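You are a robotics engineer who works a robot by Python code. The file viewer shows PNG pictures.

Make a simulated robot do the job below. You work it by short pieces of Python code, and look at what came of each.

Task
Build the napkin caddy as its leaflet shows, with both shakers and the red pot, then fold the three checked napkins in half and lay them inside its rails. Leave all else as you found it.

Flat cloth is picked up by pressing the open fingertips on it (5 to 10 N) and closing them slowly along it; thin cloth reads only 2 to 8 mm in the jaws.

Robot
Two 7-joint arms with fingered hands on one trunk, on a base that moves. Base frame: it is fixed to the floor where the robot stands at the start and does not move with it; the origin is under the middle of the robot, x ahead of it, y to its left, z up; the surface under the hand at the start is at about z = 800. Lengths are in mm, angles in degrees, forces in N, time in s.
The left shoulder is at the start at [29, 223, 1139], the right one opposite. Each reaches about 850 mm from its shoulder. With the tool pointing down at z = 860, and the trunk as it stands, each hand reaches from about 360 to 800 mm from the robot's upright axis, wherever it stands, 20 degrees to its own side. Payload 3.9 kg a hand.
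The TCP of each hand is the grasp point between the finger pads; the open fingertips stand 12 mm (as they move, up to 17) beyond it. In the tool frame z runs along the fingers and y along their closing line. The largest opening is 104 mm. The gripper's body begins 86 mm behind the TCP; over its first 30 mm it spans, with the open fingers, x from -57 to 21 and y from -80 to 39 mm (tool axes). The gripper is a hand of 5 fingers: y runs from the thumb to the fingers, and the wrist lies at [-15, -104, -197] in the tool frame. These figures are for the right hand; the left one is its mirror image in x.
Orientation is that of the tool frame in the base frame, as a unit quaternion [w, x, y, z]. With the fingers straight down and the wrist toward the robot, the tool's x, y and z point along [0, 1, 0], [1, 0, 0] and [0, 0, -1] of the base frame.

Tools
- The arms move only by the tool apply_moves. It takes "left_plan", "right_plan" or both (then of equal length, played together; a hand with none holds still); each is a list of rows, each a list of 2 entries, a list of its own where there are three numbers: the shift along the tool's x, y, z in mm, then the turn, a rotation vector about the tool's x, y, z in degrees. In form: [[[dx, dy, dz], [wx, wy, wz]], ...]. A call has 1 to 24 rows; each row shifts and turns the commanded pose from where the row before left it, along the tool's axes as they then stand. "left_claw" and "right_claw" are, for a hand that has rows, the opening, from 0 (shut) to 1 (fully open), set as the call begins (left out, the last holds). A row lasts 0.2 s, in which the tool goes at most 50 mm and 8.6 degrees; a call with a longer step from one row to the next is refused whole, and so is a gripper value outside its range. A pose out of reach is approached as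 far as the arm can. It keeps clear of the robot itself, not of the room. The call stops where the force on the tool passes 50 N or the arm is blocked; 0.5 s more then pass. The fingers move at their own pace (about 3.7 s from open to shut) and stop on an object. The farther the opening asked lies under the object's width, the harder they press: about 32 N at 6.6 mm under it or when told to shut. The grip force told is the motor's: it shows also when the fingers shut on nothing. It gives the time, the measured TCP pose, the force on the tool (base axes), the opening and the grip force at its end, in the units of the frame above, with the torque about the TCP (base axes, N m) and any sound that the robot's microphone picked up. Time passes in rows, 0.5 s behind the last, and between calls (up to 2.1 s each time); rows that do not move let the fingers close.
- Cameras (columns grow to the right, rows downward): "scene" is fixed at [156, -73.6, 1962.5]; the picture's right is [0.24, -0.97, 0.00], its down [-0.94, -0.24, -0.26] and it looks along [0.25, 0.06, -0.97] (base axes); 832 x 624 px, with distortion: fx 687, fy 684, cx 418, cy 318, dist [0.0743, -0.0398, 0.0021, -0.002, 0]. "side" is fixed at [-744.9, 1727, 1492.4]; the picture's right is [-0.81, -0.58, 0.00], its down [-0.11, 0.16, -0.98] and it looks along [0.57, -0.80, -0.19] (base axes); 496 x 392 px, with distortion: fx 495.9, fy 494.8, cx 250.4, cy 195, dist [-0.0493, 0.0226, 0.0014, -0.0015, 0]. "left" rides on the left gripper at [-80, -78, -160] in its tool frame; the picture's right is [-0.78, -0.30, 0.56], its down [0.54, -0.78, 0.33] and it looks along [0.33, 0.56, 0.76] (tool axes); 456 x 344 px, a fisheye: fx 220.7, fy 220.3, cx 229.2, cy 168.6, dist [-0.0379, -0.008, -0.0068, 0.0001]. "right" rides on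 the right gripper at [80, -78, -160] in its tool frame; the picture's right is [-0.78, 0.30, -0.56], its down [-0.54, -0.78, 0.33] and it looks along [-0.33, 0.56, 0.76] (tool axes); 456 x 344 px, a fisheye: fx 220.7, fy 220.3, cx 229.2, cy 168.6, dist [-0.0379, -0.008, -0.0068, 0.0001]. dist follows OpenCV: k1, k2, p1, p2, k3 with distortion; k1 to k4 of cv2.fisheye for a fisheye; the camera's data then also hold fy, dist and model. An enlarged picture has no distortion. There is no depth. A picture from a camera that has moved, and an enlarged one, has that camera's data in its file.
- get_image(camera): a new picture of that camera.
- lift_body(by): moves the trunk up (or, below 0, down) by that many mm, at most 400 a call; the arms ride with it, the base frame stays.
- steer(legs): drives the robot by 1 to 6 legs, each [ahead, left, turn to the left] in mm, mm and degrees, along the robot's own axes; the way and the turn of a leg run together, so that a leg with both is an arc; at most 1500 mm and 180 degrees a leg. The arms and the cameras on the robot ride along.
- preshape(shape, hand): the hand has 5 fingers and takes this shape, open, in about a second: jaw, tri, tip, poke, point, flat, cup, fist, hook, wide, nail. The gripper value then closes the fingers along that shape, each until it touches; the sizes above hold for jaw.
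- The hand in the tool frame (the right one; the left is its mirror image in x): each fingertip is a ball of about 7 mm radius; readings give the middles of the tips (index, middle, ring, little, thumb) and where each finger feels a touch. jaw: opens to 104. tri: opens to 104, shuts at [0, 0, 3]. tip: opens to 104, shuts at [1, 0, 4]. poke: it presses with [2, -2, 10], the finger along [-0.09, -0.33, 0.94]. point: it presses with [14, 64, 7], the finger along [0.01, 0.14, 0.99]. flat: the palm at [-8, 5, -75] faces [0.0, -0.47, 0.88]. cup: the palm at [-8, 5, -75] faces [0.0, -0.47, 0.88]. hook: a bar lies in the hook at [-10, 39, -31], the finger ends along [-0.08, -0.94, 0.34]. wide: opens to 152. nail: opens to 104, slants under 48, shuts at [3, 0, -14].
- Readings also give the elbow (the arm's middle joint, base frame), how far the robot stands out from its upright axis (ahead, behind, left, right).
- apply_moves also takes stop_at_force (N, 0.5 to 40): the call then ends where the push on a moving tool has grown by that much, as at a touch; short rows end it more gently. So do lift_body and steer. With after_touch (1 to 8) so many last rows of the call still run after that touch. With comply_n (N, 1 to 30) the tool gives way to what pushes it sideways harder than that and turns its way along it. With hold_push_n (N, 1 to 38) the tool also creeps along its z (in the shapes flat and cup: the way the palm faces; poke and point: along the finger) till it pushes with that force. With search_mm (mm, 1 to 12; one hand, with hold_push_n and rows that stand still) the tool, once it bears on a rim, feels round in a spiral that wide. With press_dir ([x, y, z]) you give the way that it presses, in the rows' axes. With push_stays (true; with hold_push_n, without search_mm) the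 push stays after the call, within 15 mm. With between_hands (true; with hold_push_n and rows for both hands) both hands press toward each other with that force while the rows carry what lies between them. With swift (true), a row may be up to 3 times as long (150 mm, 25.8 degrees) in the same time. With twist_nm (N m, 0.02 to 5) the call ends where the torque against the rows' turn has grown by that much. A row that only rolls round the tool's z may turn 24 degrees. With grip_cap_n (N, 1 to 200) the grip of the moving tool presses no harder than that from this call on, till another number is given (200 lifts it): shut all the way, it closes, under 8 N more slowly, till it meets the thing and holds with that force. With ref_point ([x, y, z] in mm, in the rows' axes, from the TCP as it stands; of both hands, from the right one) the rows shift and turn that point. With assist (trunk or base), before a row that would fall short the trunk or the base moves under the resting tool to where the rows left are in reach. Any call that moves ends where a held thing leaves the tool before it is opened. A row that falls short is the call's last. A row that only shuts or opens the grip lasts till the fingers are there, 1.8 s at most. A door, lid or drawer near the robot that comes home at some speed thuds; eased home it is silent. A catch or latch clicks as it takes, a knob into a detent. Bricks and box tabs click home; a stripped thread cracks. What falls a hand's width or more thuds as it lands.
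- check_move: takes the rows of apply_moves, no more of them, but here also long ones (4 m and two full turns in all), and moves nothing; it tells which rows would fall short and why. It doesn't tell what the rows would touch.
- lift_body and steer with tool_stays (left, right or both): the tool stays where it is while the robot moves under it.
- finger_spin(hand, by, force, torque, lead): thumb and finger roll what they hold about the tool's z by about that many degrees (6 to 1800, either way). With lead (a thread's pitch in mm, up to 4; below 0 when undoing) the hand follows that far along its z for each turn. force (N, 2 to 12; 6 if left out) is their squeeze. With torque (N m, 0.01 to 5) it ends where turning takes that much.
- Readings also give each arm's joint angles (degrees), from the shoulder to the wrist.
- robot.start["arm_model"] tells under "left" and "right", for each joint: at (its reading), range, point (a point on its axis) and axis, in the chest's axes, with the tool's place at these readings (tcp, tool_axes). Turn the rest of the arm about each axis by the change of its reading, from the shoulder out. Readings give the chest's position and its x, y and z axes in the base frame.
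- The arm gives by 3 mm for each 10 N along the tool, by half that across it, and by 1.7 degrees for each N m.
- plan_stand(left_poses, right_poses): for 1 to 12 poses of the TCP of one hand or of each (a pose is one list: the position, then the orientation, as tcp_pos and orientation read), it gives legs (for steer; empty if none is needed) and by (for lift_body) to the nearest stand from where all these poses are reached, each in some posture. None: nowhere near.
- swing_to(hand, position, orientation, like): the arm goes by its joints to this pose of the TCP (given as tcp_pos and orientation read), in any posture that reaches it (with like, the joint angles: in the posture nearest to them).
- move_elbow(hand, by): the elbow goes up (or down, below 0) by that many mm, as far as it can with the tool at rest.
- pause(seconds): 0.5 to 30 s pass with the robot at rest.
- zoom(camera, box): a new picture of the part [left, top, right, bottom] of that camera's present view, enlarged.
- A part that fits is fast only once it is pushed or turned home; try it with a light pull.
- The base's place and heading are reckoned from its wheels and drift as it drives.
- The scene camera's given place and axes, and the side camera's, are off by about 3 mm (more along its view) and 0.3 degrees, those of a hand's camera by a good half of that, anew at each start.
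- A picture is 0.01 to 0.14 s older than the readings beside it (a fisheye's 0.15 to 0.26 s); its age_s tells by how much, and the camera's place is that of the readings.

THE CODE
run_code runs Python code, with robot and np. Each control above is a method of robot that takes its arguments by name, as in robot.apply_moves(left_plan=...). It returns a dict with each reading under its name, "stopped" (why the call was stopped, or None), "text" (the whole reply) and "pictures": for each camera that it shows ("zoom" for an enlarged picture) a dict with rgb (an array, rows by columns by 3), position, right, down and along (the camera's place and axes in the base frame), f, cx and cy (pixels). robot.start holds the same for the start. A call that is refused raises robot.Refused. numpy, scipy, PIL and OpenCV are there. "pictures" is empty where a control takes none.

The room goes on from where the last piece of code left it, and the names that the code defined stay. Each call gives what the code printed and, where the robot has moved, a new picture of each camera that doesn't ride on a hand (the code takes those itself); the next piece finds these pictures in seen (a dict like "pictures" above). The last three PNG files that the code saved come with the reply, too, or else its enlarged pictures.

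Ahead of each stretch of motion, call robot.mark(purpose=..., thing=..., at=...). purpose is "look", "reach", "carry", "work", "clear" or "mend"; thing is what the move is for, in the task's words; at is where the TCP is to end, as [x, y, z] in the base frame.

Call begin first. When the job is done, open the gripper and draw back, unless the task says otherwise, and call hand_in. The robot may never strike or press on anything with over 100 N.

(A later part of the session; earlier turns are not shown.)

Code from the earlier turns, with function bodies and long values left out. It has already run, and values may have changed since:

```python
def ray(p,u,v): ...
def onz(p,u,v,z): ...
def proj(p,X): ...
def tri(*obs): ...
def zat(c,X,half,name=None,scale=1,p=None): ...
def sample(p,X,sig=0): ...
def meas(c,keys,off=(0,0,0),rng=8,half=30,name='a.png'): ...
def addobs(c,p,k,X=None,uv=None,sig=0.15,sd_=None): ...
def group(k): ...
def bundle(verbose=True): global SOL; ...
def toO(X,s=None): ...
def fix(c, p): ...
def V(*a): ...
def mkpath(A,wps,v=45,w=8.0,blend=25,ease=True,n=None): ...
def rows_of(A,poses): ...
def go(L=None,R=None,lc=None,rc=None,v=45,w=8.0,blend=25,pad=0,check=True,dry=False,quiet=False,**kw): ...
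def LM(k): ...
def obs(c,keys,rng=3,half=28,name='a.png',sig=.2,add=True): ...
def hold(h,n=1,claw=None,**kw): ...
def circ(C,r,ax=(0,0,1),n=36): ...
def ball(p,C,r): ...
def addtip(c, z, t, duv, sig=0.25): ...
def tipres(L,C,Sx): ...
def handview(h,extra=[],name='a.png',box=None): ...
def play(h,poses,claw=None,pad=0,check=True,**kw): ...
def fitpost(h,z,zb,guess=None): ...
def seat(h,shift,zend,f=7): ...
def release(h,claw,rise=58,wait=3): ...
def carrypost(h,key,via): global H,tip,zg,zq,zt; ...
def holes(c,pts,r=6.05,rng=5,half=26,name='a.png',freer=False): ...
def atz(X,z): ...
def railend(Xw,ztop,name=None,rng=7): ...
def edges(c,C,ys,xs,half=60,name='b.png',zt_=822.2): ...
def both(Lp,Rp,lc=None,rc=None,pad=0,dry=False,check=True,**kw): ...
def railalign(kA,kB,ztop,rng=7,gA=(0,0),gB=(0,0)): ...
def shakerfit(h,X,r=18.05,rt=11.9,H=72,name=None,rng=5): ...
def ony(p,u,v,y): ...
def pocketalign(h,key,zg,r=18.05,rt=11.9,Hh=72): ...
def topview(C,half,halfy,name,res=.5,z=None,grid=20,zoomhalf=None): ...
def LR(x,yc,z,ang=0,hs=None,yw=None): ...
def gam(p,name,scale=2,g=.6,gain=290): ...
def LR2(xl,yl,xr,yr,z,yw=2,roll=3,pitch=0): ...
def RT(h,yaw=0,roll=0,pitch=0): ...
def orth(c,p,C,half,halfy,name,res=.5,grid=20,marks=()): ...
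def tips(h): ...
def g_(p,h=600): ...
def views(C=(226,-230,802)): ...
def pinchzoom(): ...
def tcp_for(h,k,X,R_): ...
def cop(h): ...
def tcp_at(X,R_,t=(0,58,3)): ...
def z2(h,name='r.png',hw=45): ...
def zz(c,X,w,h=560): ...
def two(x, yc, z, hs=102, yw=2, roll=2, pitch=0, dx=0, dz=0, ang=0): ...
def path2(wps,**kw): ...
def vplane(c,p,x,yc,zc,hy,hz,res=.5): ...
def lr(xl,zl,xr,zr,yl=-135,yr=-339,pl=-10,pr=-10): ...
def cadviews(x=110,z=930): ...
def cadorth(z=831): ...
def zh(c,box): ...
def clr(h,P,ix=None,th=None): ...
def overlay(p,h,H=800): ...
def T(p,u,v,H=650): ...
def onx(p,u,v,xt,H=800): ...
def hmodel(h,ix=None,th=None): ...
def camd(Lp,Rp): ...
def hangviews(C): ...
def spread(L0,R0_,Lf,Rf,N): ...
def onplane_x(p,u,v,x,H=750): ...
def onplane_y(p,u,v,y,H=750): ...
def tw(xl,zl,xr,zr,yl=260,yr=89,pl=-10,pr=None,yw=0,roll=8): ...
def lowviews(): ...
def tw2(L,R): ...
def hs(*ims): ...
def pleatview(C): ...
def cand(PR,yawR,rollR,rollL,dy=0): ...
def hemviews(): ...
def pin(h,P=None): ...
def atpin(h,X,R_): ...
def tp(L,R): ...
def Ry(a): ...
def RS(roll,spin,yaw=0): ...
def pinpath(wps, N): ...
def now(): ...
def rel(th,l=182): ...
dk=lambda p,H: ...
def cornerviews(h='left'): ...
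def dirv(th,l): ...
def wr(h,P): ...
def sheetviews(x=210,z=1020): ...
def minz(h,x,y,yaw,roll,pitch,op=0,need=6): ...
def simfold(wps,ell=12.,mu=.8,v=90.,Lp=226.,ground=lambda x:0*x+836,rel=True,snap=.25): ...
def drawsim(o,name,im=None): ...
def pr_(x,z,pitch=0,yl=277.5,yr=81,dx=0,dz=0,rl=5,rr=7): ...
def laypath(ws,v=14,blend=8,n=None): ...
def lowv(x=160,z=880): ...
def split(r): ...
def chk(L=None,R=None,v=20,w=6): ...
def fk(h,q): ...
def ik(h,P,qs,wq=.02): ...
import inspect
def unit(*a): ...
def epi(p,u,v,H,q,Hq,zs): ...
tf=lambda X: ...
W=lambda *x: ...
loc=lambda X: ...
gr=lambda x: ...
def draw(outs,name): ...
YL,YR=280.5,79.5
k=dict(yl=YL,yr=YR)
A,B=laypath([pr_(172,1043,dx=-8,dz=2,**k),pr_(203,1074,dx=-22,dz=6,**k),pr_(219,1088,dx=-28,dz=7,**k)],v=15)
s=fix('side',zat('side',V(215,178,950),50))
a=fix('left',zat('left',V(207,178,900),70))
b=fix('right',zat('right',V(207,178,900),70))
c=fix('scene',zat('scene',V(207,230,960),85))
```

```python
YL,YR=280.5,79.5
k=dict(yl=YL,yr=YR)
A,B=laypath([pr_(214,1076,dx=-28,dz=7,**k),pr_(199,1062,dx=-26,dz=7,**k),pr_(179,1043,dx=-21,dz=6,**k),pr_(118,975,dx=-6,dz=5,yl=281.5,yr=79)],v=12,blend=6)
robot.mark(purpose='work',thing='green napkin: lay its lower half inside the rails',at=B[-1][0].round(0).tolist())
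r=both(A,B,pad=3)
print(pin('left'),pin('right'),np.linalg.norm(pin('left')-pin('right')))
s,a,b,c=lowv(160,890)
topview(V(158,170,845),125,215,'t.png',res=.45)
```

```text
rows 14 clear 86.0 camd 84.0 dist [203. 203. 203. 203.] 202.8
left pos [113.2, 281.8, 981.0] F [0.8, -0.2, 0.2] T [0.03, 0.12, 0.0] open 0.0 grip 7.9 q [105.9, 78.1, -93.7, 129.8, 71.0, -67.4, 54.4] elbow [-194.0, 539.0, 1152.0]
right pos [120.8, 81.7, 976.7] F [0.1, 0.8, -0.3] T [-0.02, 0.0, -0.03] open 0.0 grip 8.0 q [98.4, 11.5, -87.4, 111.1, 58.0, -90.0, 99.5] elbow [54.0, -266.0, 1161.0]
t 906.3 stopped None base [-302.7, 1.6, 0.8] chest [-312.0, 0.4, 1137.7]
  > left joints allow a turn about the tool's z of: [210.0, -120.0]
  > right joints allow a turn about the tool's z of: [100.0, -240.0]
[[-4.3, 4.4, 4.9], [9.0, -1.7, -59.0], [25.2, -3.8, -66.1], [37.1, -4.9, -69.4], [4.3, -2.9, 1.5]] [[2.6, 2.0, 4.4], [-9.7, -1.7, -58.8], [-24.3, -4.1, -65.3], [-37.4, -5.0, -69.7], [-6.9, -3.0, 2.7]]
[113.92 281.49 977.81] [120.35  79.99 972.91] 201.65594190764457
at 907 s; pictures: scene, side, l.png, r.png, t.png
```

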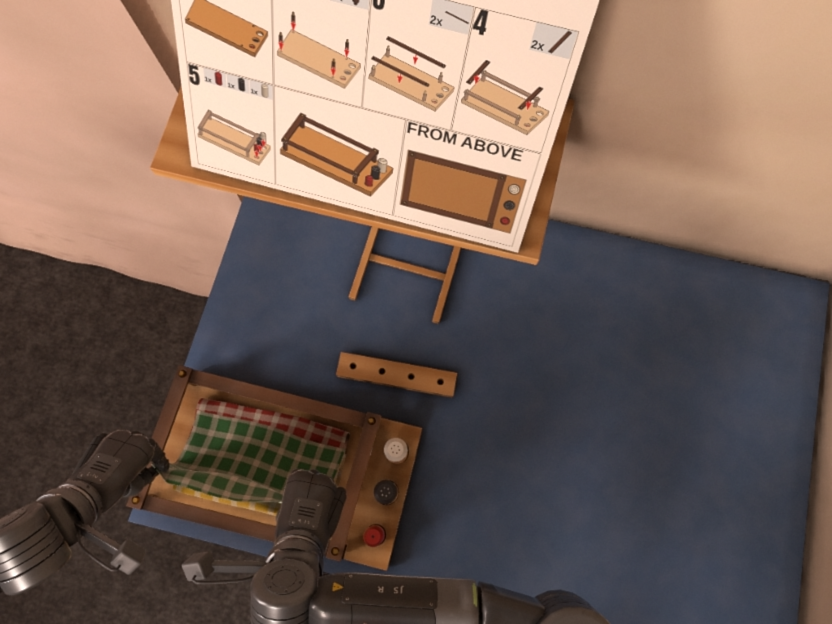

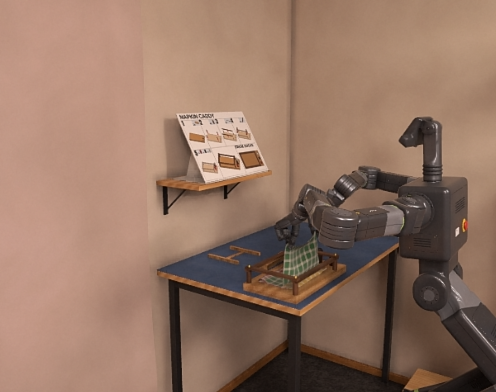

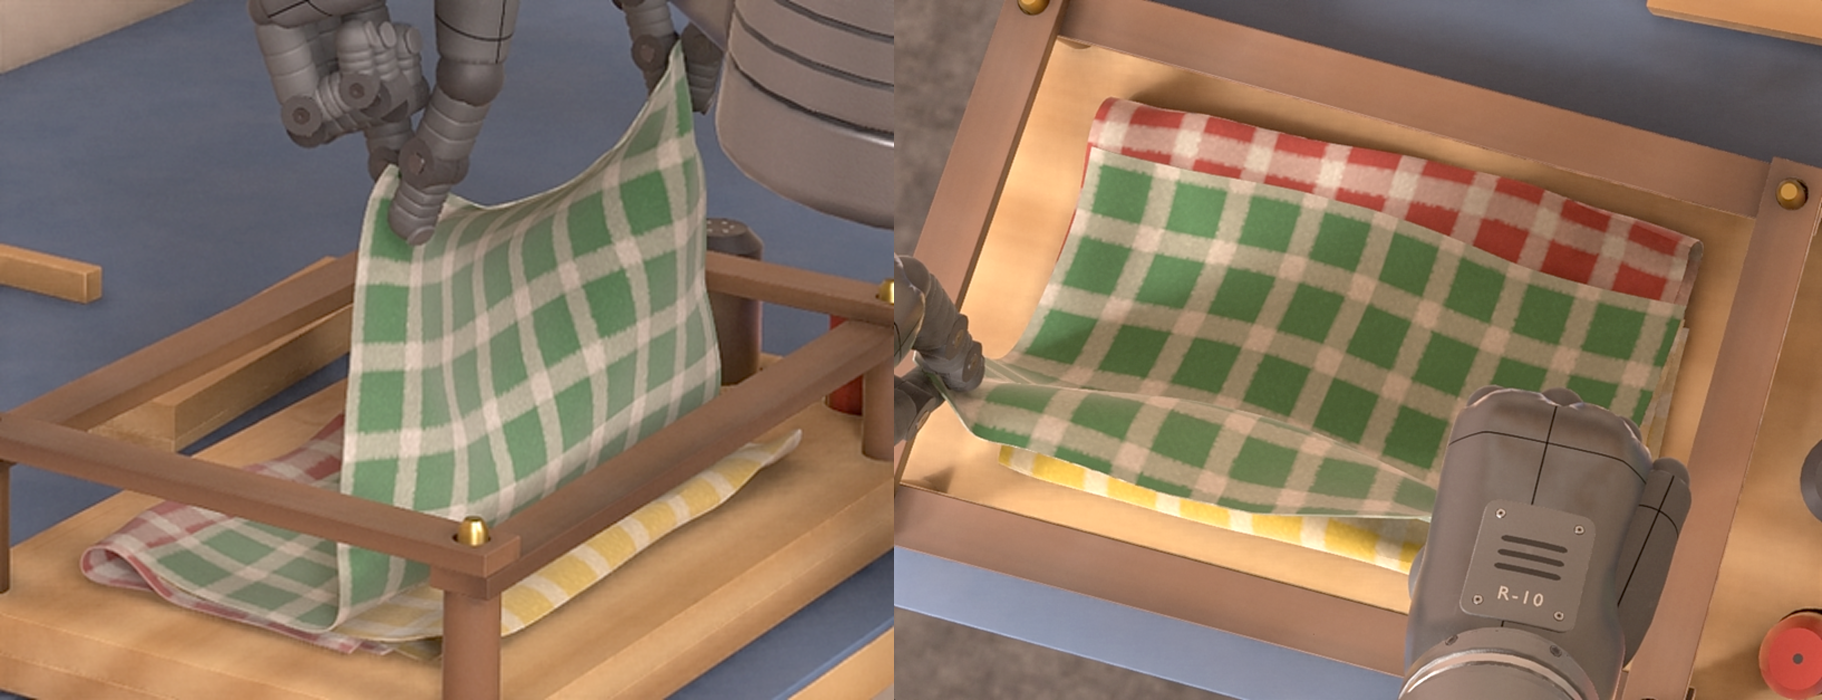

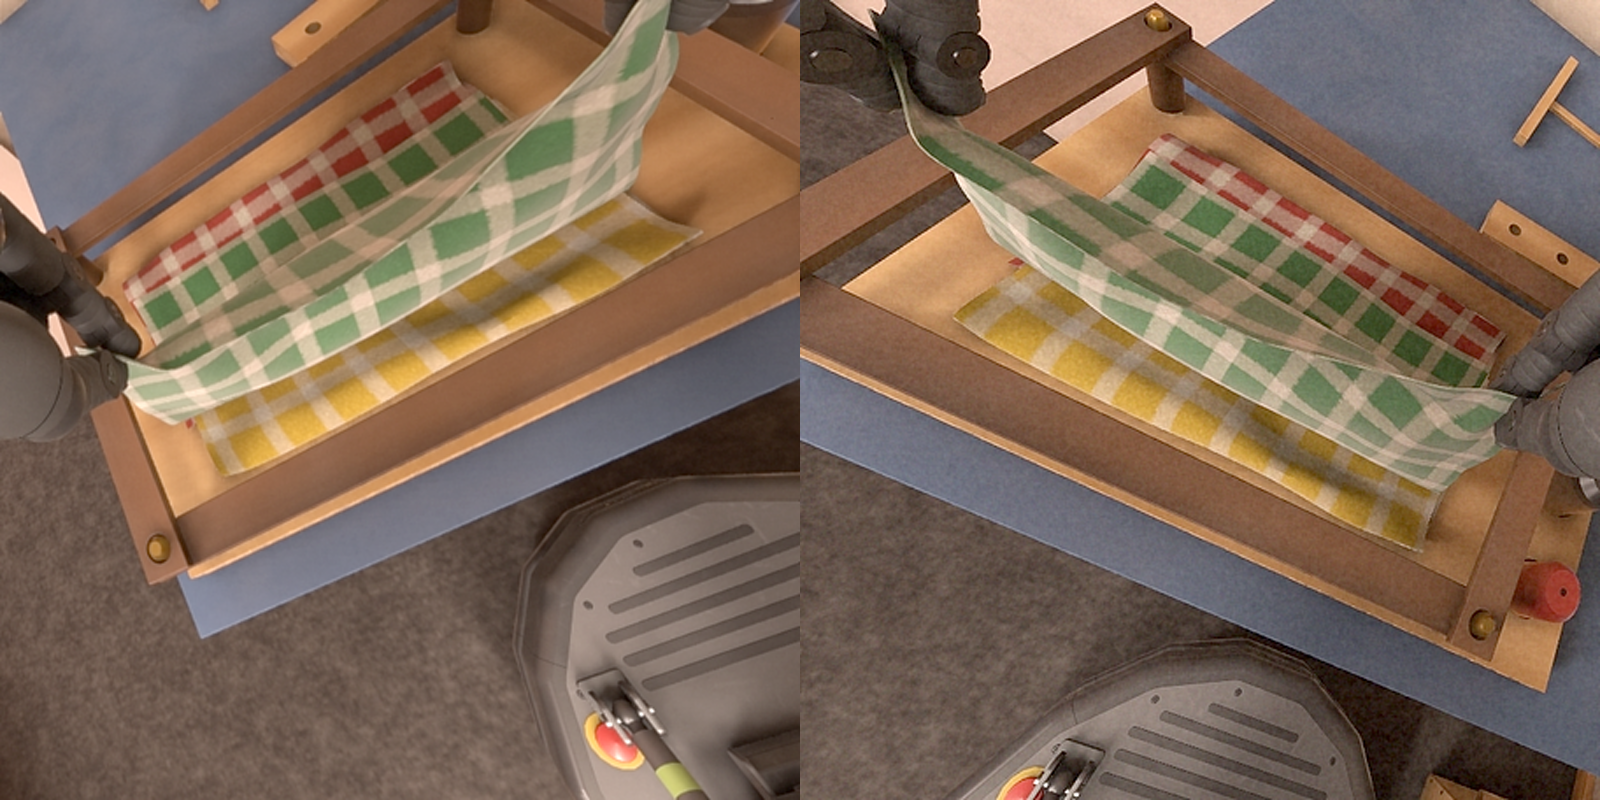

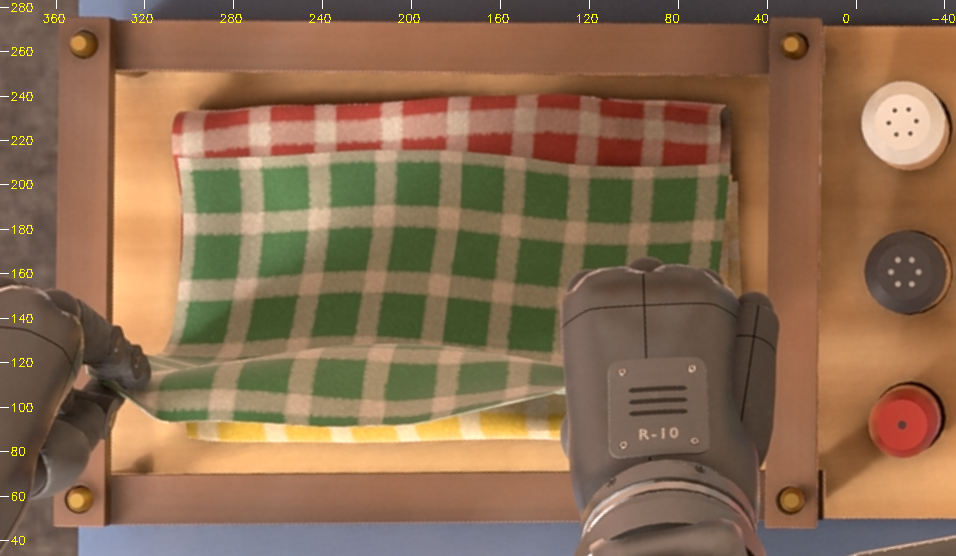

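```python
yel=[(219,1110,0),(223,1081,0),(184,1058,0),(160,1033,0),(98,965,0),(100,944,2),(125,908,9),(146,885,15),(161,874,18)]
o=simfold(yel,v=60.,ground=lambda x:np.interp(x,[60,98,102,200,215,240,246],[830,830,836,837,848,848,830]))
print('yellow sim',o[-1][0].round(0),o[-1][-1].round(0),o[-1][:,0].min().round(0))
base=[(219,1087,0),(214,1076,0),(199,1062,0),(179,1043,0),(118,975,0)]
outs=[simfold(base+t,ground=gr,v=60.) for t in ([(115,950,2),(135,914,9),(155,891,15),(170,880,18)],[(115,950,2),(135,914,9),(154,890,15),(168,876,18)],[(115,950,2),(135,914,9),(155,891,15),(176,876,20)])]
draw(outs,'sim.png')
for z in (874,877,880):
    w=pr_(170,z,18,yl=284,yr=78)
    print(z,clr('left',atpin('left',*w[0]))[0][0],clr('right',atpin('right',*w[1]))[0][0])
```

```text
yellow sim [220. 851.] [205. 843.] 95.0
0 bottom hem [217. 848.] top hem [221. 851.] fold 101.0 zmax 858.0
1 bottom hem [217. 848.] top hem [218. 850.] fold 100.0 zmax 858.0
2 bottom hem [217. 848.] top hem [221. 851.] fold 101.0 zmax 858.0
874 ('ls', (np.float64(2.5), 43)) ('rs', (np.float64(7.2), 43))
877 ('ls', (np.float64(5.2), 43)) ('rs', (np.float64(9.1), 43))
880 ('ls', (np.float64(8.1), 43)) ('rs', (np.float64(11.3), 43))
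at 907 s; pictures: sim.png
```

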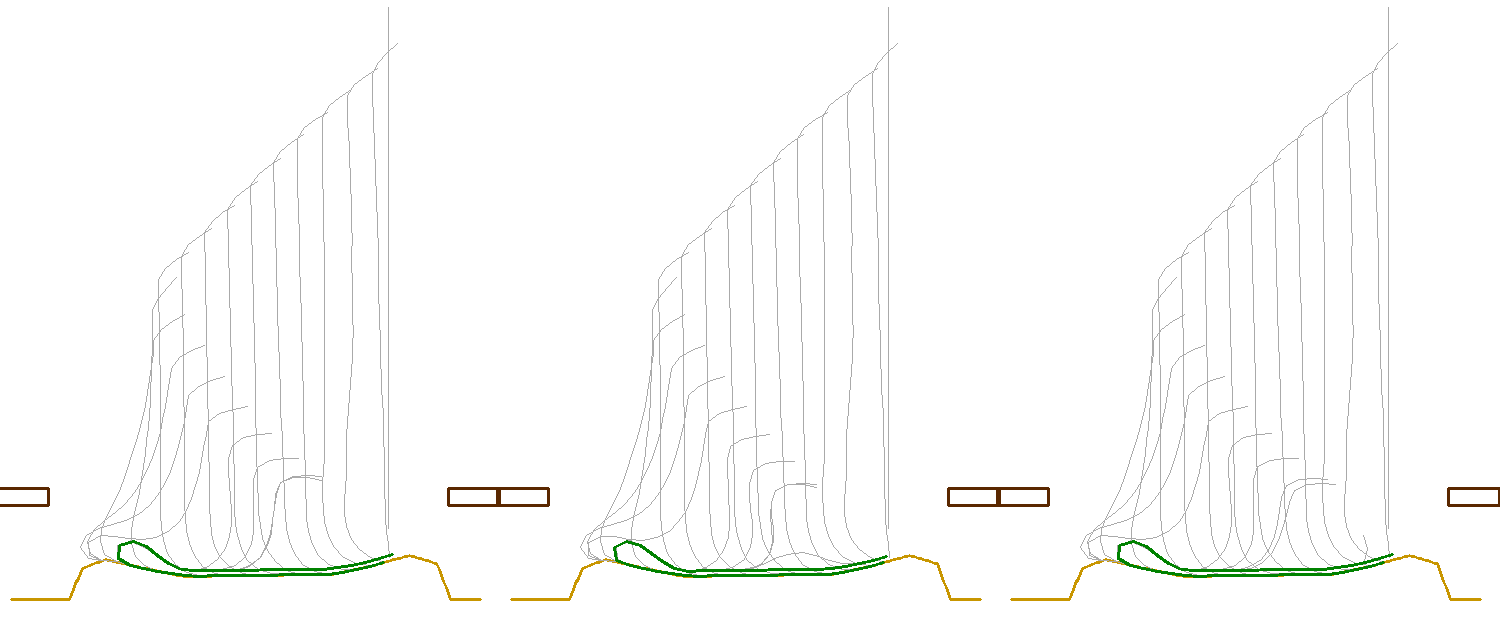

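```python
A,B=laypath([pr_(112,950,3,dx=-2,dz=4,yl=283,yr=78),pr_(130,914,10,dx=1,dz=3,yl=283.5,yr=77.5)],v=10,blend=6)
robot.mark(purpose='work',thing='green napkin: fold the upper half over',at=[163,78,884])
r=both(A,B,pad=3)
print(pin('left'),pin('right'),np.linalg.norm(pin('left')-pin('right')))
s,a,b,c=lowv(160,890)
```

```text
rows 8 clear 35.3 camd 84.0 dist [202. 203. 205. 206.] 206.0
left pos [131.1, 284.0, 918.5] F [0.6, -0.4, 0.1] T [-0.01, 0.09, -0.02] open 0.0 grip 7.9 q [101.7, 71.5, -99.8, 119.7, 73.8, -64.4, 49.7] elbow [-157.0, 528.0, 1148.0]
right pos [130.5, 78.9, 916.2] F [0.3, 1.1, 0.0] T [-0.03, 0.04, 0.0] open 0.0 grip 7.6 q [91.8, 12.1, -89.1, 103.9, 60.6, -84.4, 92.1] elbow [54.0, -270.0, 1122.0]
t 908.9 stopped None base [-302.7, 1.6, 0.8] chest [-311.4, 0.4, 1136.8]
  > left joints allow a turn about the tool's z of: [200.0, -150.0]
  > right joints allow a turn about the tool's z of: [120.0, -180.0]
[[-4.3, 4.4, 4.9], [9.0, -1.7, -59.0], [25.2, -3.8, -66.1], [37.1, -4.9, -69.4], [4.3, -2.9, 1.5]] [[2.6, 2.0, 4.4], [-9.7, -1.7, -58.8], [-24.3, -4.1, -65.3], [-37.4, -5.0, -69.7], [-6.9, -3.0, 2.7]]
[131.28 283.71 915.23] [129.5   77.11 912.56] 206.6226277980944
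at 909 s; pictures: scene, side, l.png, r.png
```

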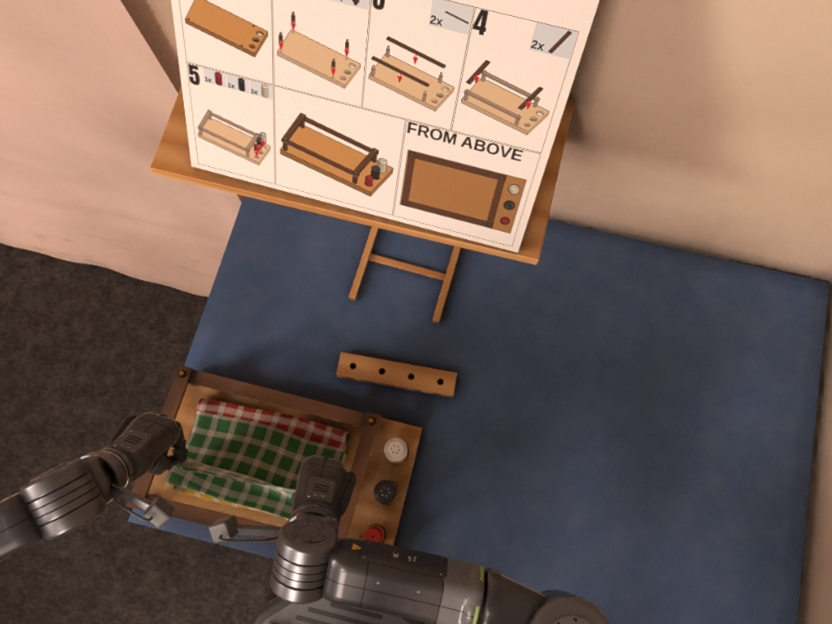

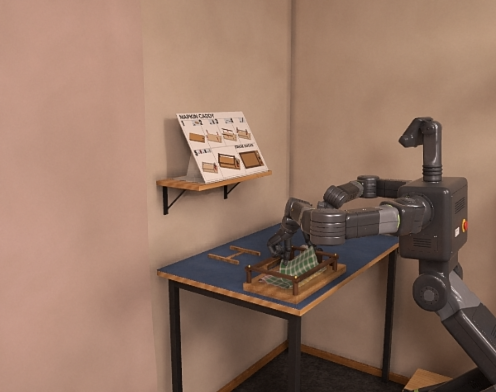

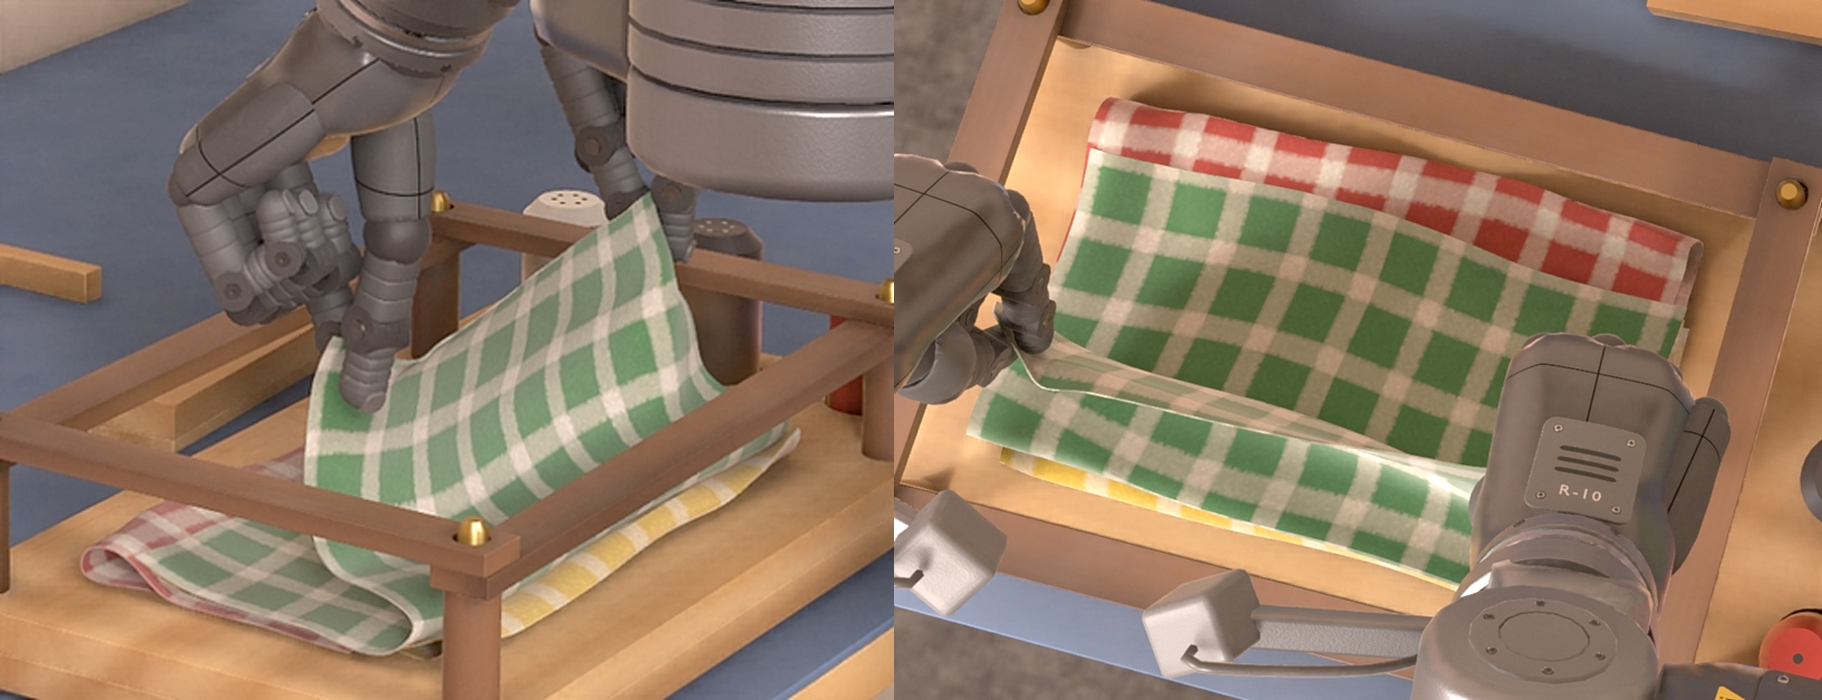

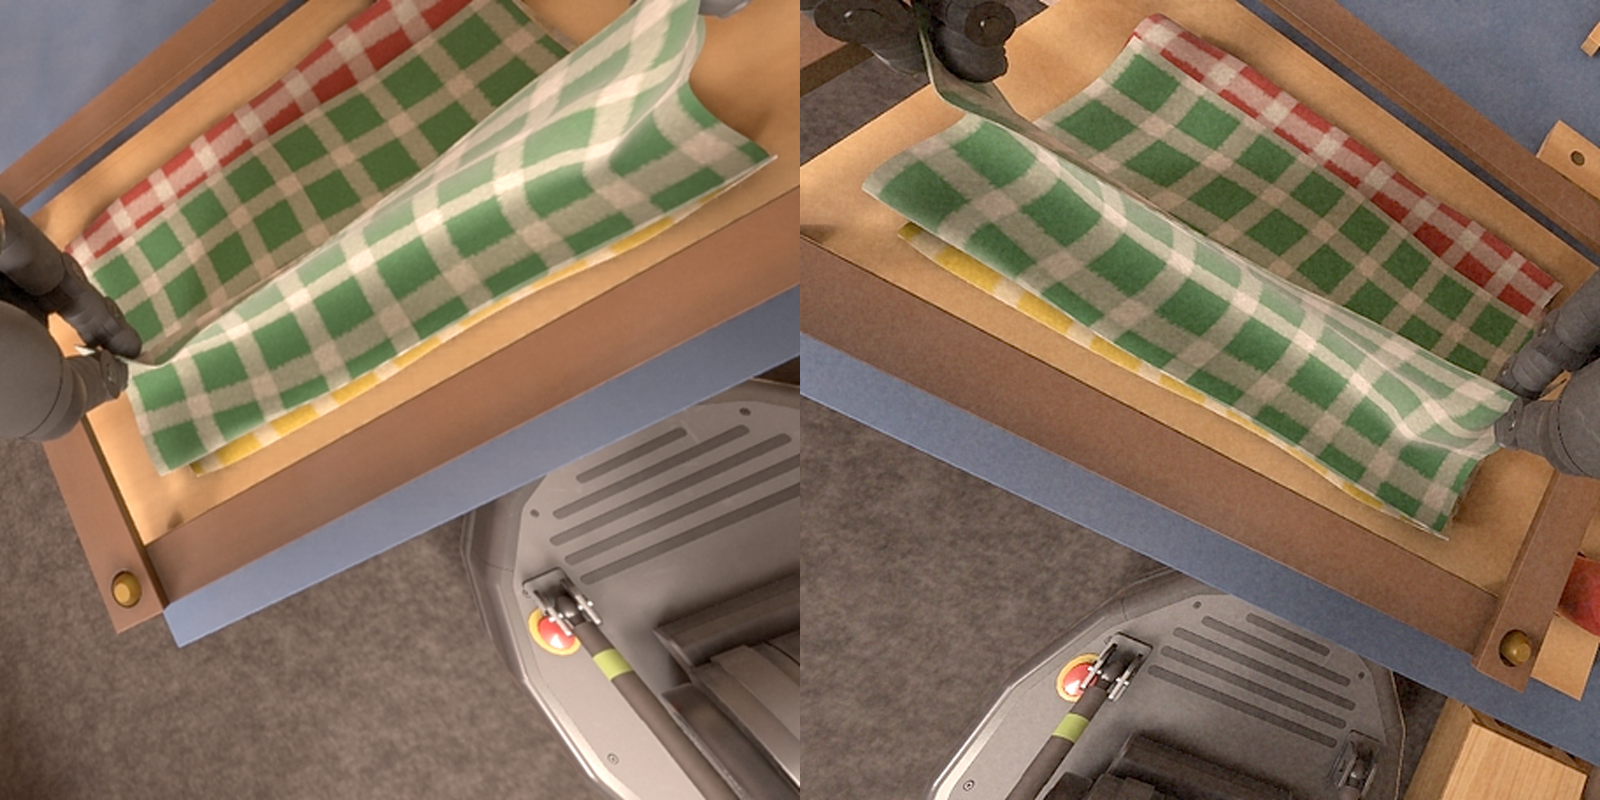

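```python
print('fold L',tri(T(c,73,432,700),T(b,62,188,800),T(a,160,474,800)))
print('fold R',tri(T(b,645,528,800),T(a,768,152,800),T(s,787,420,700)))
print('top L',tri(T(s,333,337,700),T(a,76,349,800)))
print('hem L',tri(T(c,196,148,700),T(b,325,43,800)),'hem R',onz(*T(c,787,305,700),846).round(0))
k=dict(yl=282,yr=76)
A,B=laypath([pr_(149,892,15,dx=2,dz=3,**k),pr_(164,880,18,dx=2,dz=2,**k)],v=8,blend=6)
```

```text
fold L (array([ 92. , 316. , 846.8]), [2.3, 2.0, 0.4])
fold R (array([ 85.5,  58. , 849.3]), [0.3, 1.1, 1.3])
top L (array([138.1, 291.7, 933.6]), [1.8, 1.8])
hem L (array([210.3, 313.2, 829.2]), [2.9, 2.9]) hem R [209.  59. 846.]
rows 8 clear 9.3 camd 85.0 dist [207. 206. 206. 206.] 206.3
at 909 s; pictures: none, as the robot has not moved
```

```python
r=both(A,B,pad=3)
print(pin('left'),pin('right'),np.linalg.norm(pin('left')-pin('right')))
s,a,b,c=lowv(160,870)
```

```text
left pos [165.0, 281.8, 884.2] F [0.7, -0.3, 0.1] T [0.04, 0.11, -0.02] open 0.0 grip 8.6 q [97.9, 61.9, -100.6, 105.2, 80.5, -65.2, 43.1] elbow [-107.0, 503.0, 1143.0]
right pos [164.5, 78.0, 882.5] F [0.3, 1.2, -0.2] T [-0.08, 0.05, 0.0] open 0.0 grip 8.1 q [88.3, 10.9, -89.2, 90.3, 66.8, -78.9, 80.4] elbow [54.0, -263.0, 1103.0]
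t 911.2 stopped None base [-302.7, 1.6, 0.8] chest [-311.1, 0.3, 1137.6]
  > left joints allow a turn about the tool's z of: [130.0, -160.0]
  > right joints allow a turn about the tool's z of: [90.0, -130.0]
[[-4.3, 4.4, 4.9], [9.0, -1.7, -59.0], [25.2, -3.8, -66.1], [37.1, -4.9, -69.4], [4.3, -2.9, 1.5]] [[2.6, 2.0, 4.4], [-9.7, -1.7, -58.8], [-24.3, -4.1, -65.3], [-37.4, -5.0, -69.7], [-6.9, -3.0, 2.7]]
[164.7  281.54 880.94] [163.01  76.2  879.03] 205.35164053421175
at 911 s; pictures: scene, side, l.png, r.png
```

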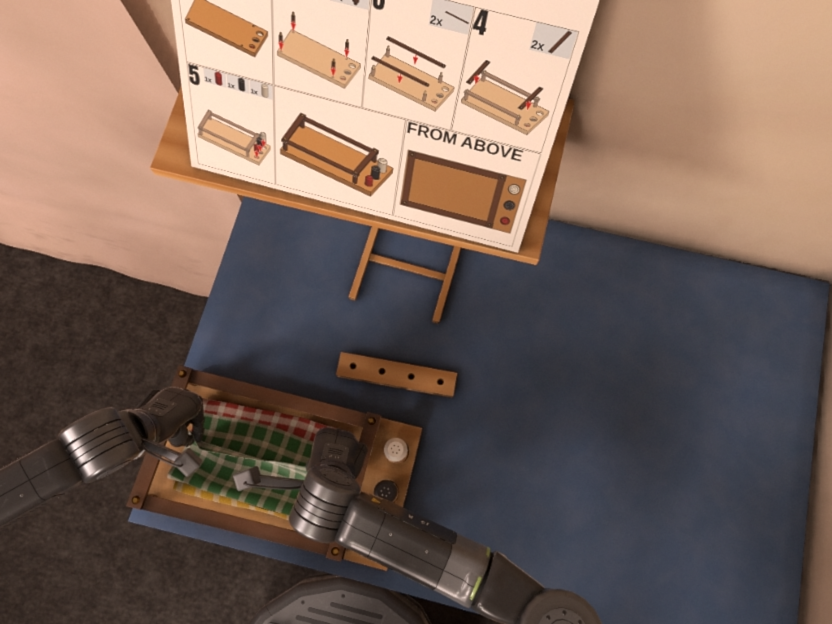

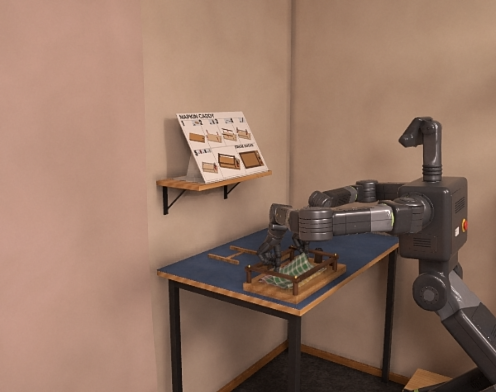

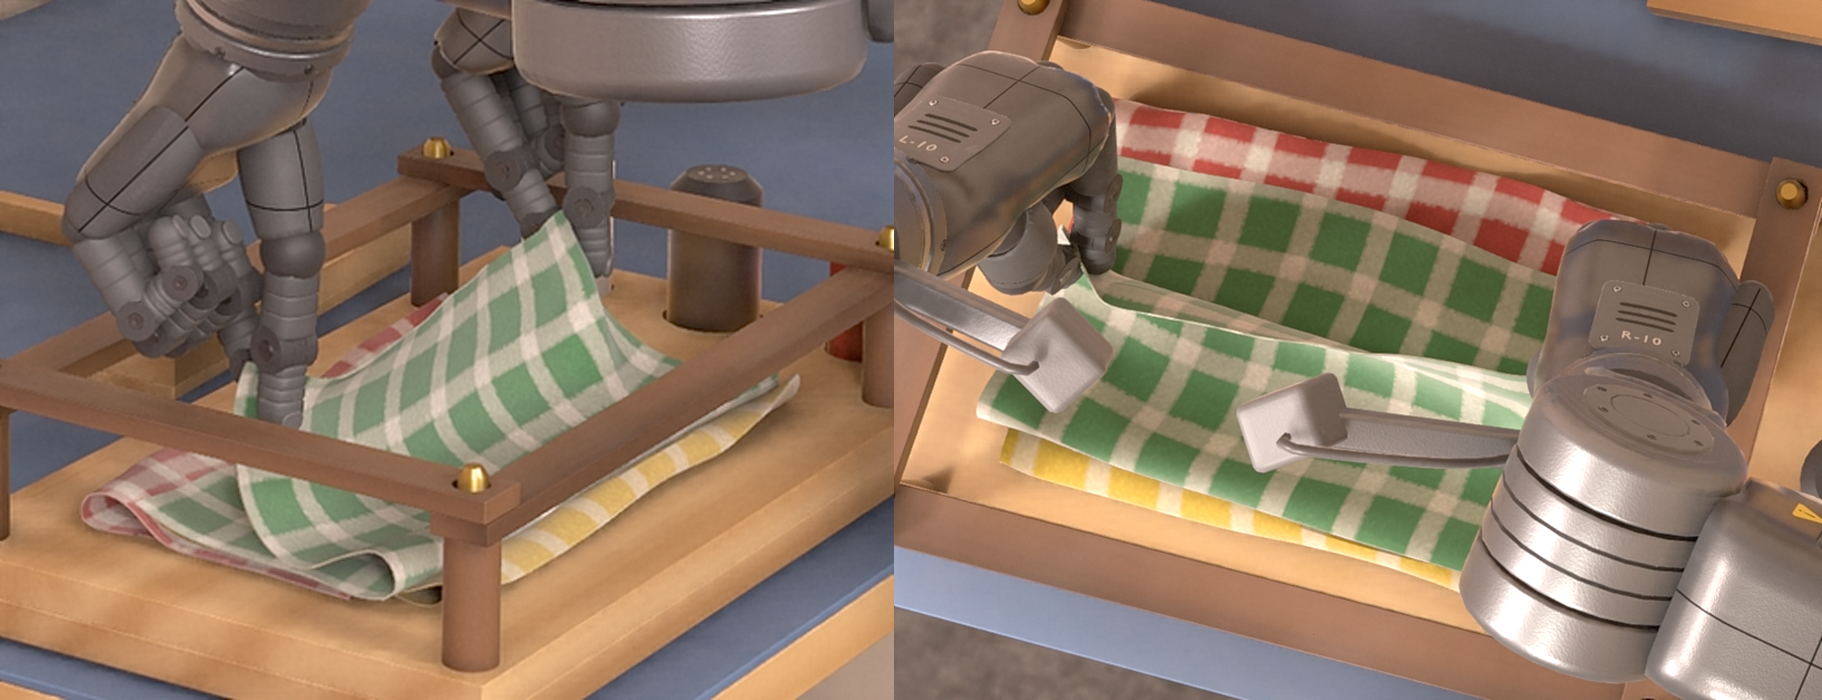

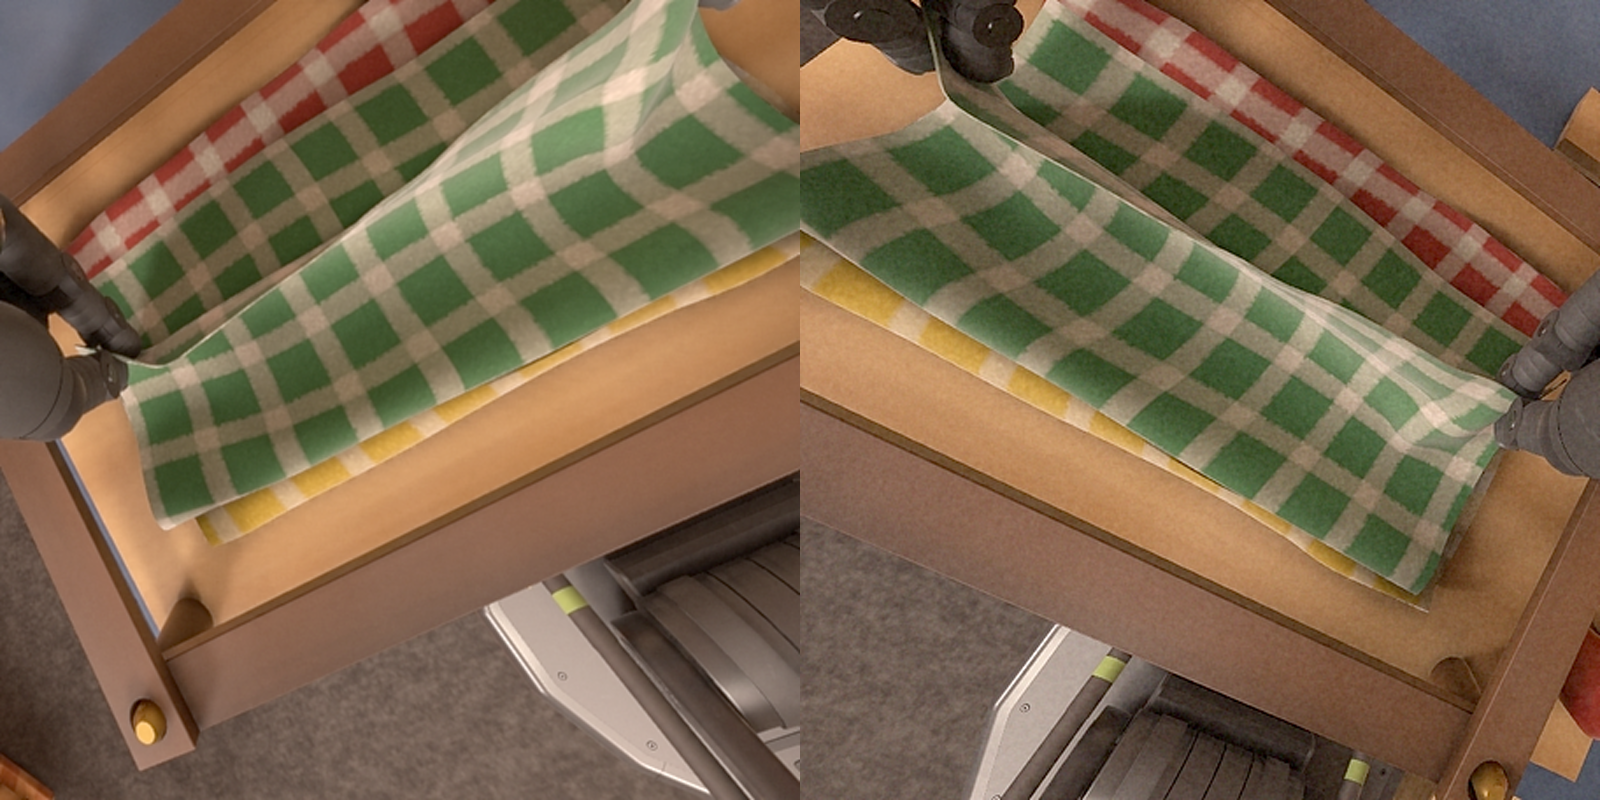

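```python
print('fold L',tri(T(c,83,412,700),T(a,162,526,800)),onz(*T(c,83,412,700),849).round(0))
print('fold R',tri(T(b,622,594,800),T(s,777,378,700)),onz(*T(b,622,594,800),851).round(0))
k=dict(yl=281,yr=77)
A,B=laypath([pr_(172,882,20,dx=0,dz=2,**k),pr_(185,889,22,dz=2,**k),pr_(193,910,20,**k),pr_(193,955,10,**k)],v=9,blend=6)
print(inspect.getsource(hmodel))
for P,Q in zip(A,B): print(pin('left',P).round(0),clr('left',P,ix=V(0,15,4),th=V(0,-15,3))[0][0],clr('right',Q,ix=V(0,15,4),th=V(0,-15,3))[0][0])
```

```text
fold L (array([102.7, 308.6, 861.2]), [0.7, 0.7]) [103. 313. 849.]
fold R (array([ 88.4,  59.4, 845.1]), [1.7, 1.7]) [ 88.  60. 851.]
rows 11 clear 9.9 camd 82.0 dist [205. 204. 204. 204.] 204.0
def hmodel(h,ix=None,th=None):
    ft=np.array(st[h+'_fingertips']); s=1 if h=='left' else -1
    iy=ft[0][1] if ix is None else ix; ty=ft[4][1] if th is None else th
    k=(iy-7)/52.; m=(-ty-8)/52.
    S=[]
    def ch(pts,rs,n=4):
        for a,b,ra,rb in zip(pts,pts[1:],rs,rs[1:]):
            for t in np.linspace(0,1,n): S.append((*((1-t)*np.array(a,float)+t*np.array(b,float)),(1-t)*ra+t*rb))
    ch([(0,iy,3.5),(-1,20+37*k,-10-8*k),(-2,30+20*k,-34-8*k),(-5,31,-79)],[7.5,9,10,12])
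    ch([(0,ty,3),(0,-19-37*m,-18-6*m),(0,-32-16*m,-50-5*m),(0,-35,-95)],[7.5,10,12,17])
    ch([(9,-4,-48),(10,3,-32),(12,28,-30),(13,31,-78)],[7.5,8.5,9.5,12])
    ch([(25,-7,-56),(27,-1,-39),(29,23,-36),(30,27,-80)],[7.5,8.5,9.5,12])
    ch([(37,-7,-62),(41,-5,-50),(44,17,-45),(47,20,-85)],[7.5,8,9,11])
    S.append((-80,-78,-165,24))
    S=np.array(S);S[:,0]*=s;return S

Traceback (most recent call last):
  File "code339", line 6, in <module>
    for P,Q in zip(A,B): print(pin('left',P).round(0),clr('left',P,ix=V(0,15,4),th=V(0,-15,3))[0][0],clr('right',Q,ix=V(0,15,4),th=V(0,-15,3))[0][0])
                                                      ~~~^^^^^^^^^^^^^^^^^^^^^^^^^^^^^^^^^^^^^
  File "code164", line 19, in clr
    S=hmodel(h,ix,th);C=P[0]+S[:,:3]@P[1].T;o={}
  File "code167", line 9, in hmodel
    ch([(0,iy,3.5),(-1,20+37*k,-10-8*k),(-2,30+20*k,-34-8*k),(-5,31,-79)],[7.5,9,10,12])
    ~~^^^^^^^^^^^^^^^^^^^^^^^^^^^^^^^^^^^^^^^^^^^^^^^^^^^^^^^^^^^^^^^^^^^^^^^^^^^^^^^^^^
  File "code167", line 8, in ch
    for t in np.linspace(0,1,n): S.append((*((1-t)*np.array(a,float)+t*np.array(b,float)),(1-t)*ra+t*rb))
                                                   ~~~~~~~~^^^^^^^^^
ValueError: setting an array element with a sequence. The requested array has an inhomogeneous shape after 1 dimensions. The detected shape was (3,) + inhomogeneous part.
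at 911 s; pictures: none, as the robot has not moved
```

```python
s2=fix('side',zat('side',V(150,305,862),17)); b2=fix('right',zat('right',V(125,290,860),42)); a2=fix('left',zat('left',V(125,70,860),42))
hs(g_(s2,700),g_(b2,700)).save('c.png')
b3=fix('right',zat('right',V(125,70,860),55)); a3=fix('left',zat('left',V(125,290,860),55))
hs(g_(a2,620),g_(b3,620),g_(a3,620)).save('d.png')
```

```text
at 911 s; pictures: c.png, d.png
```

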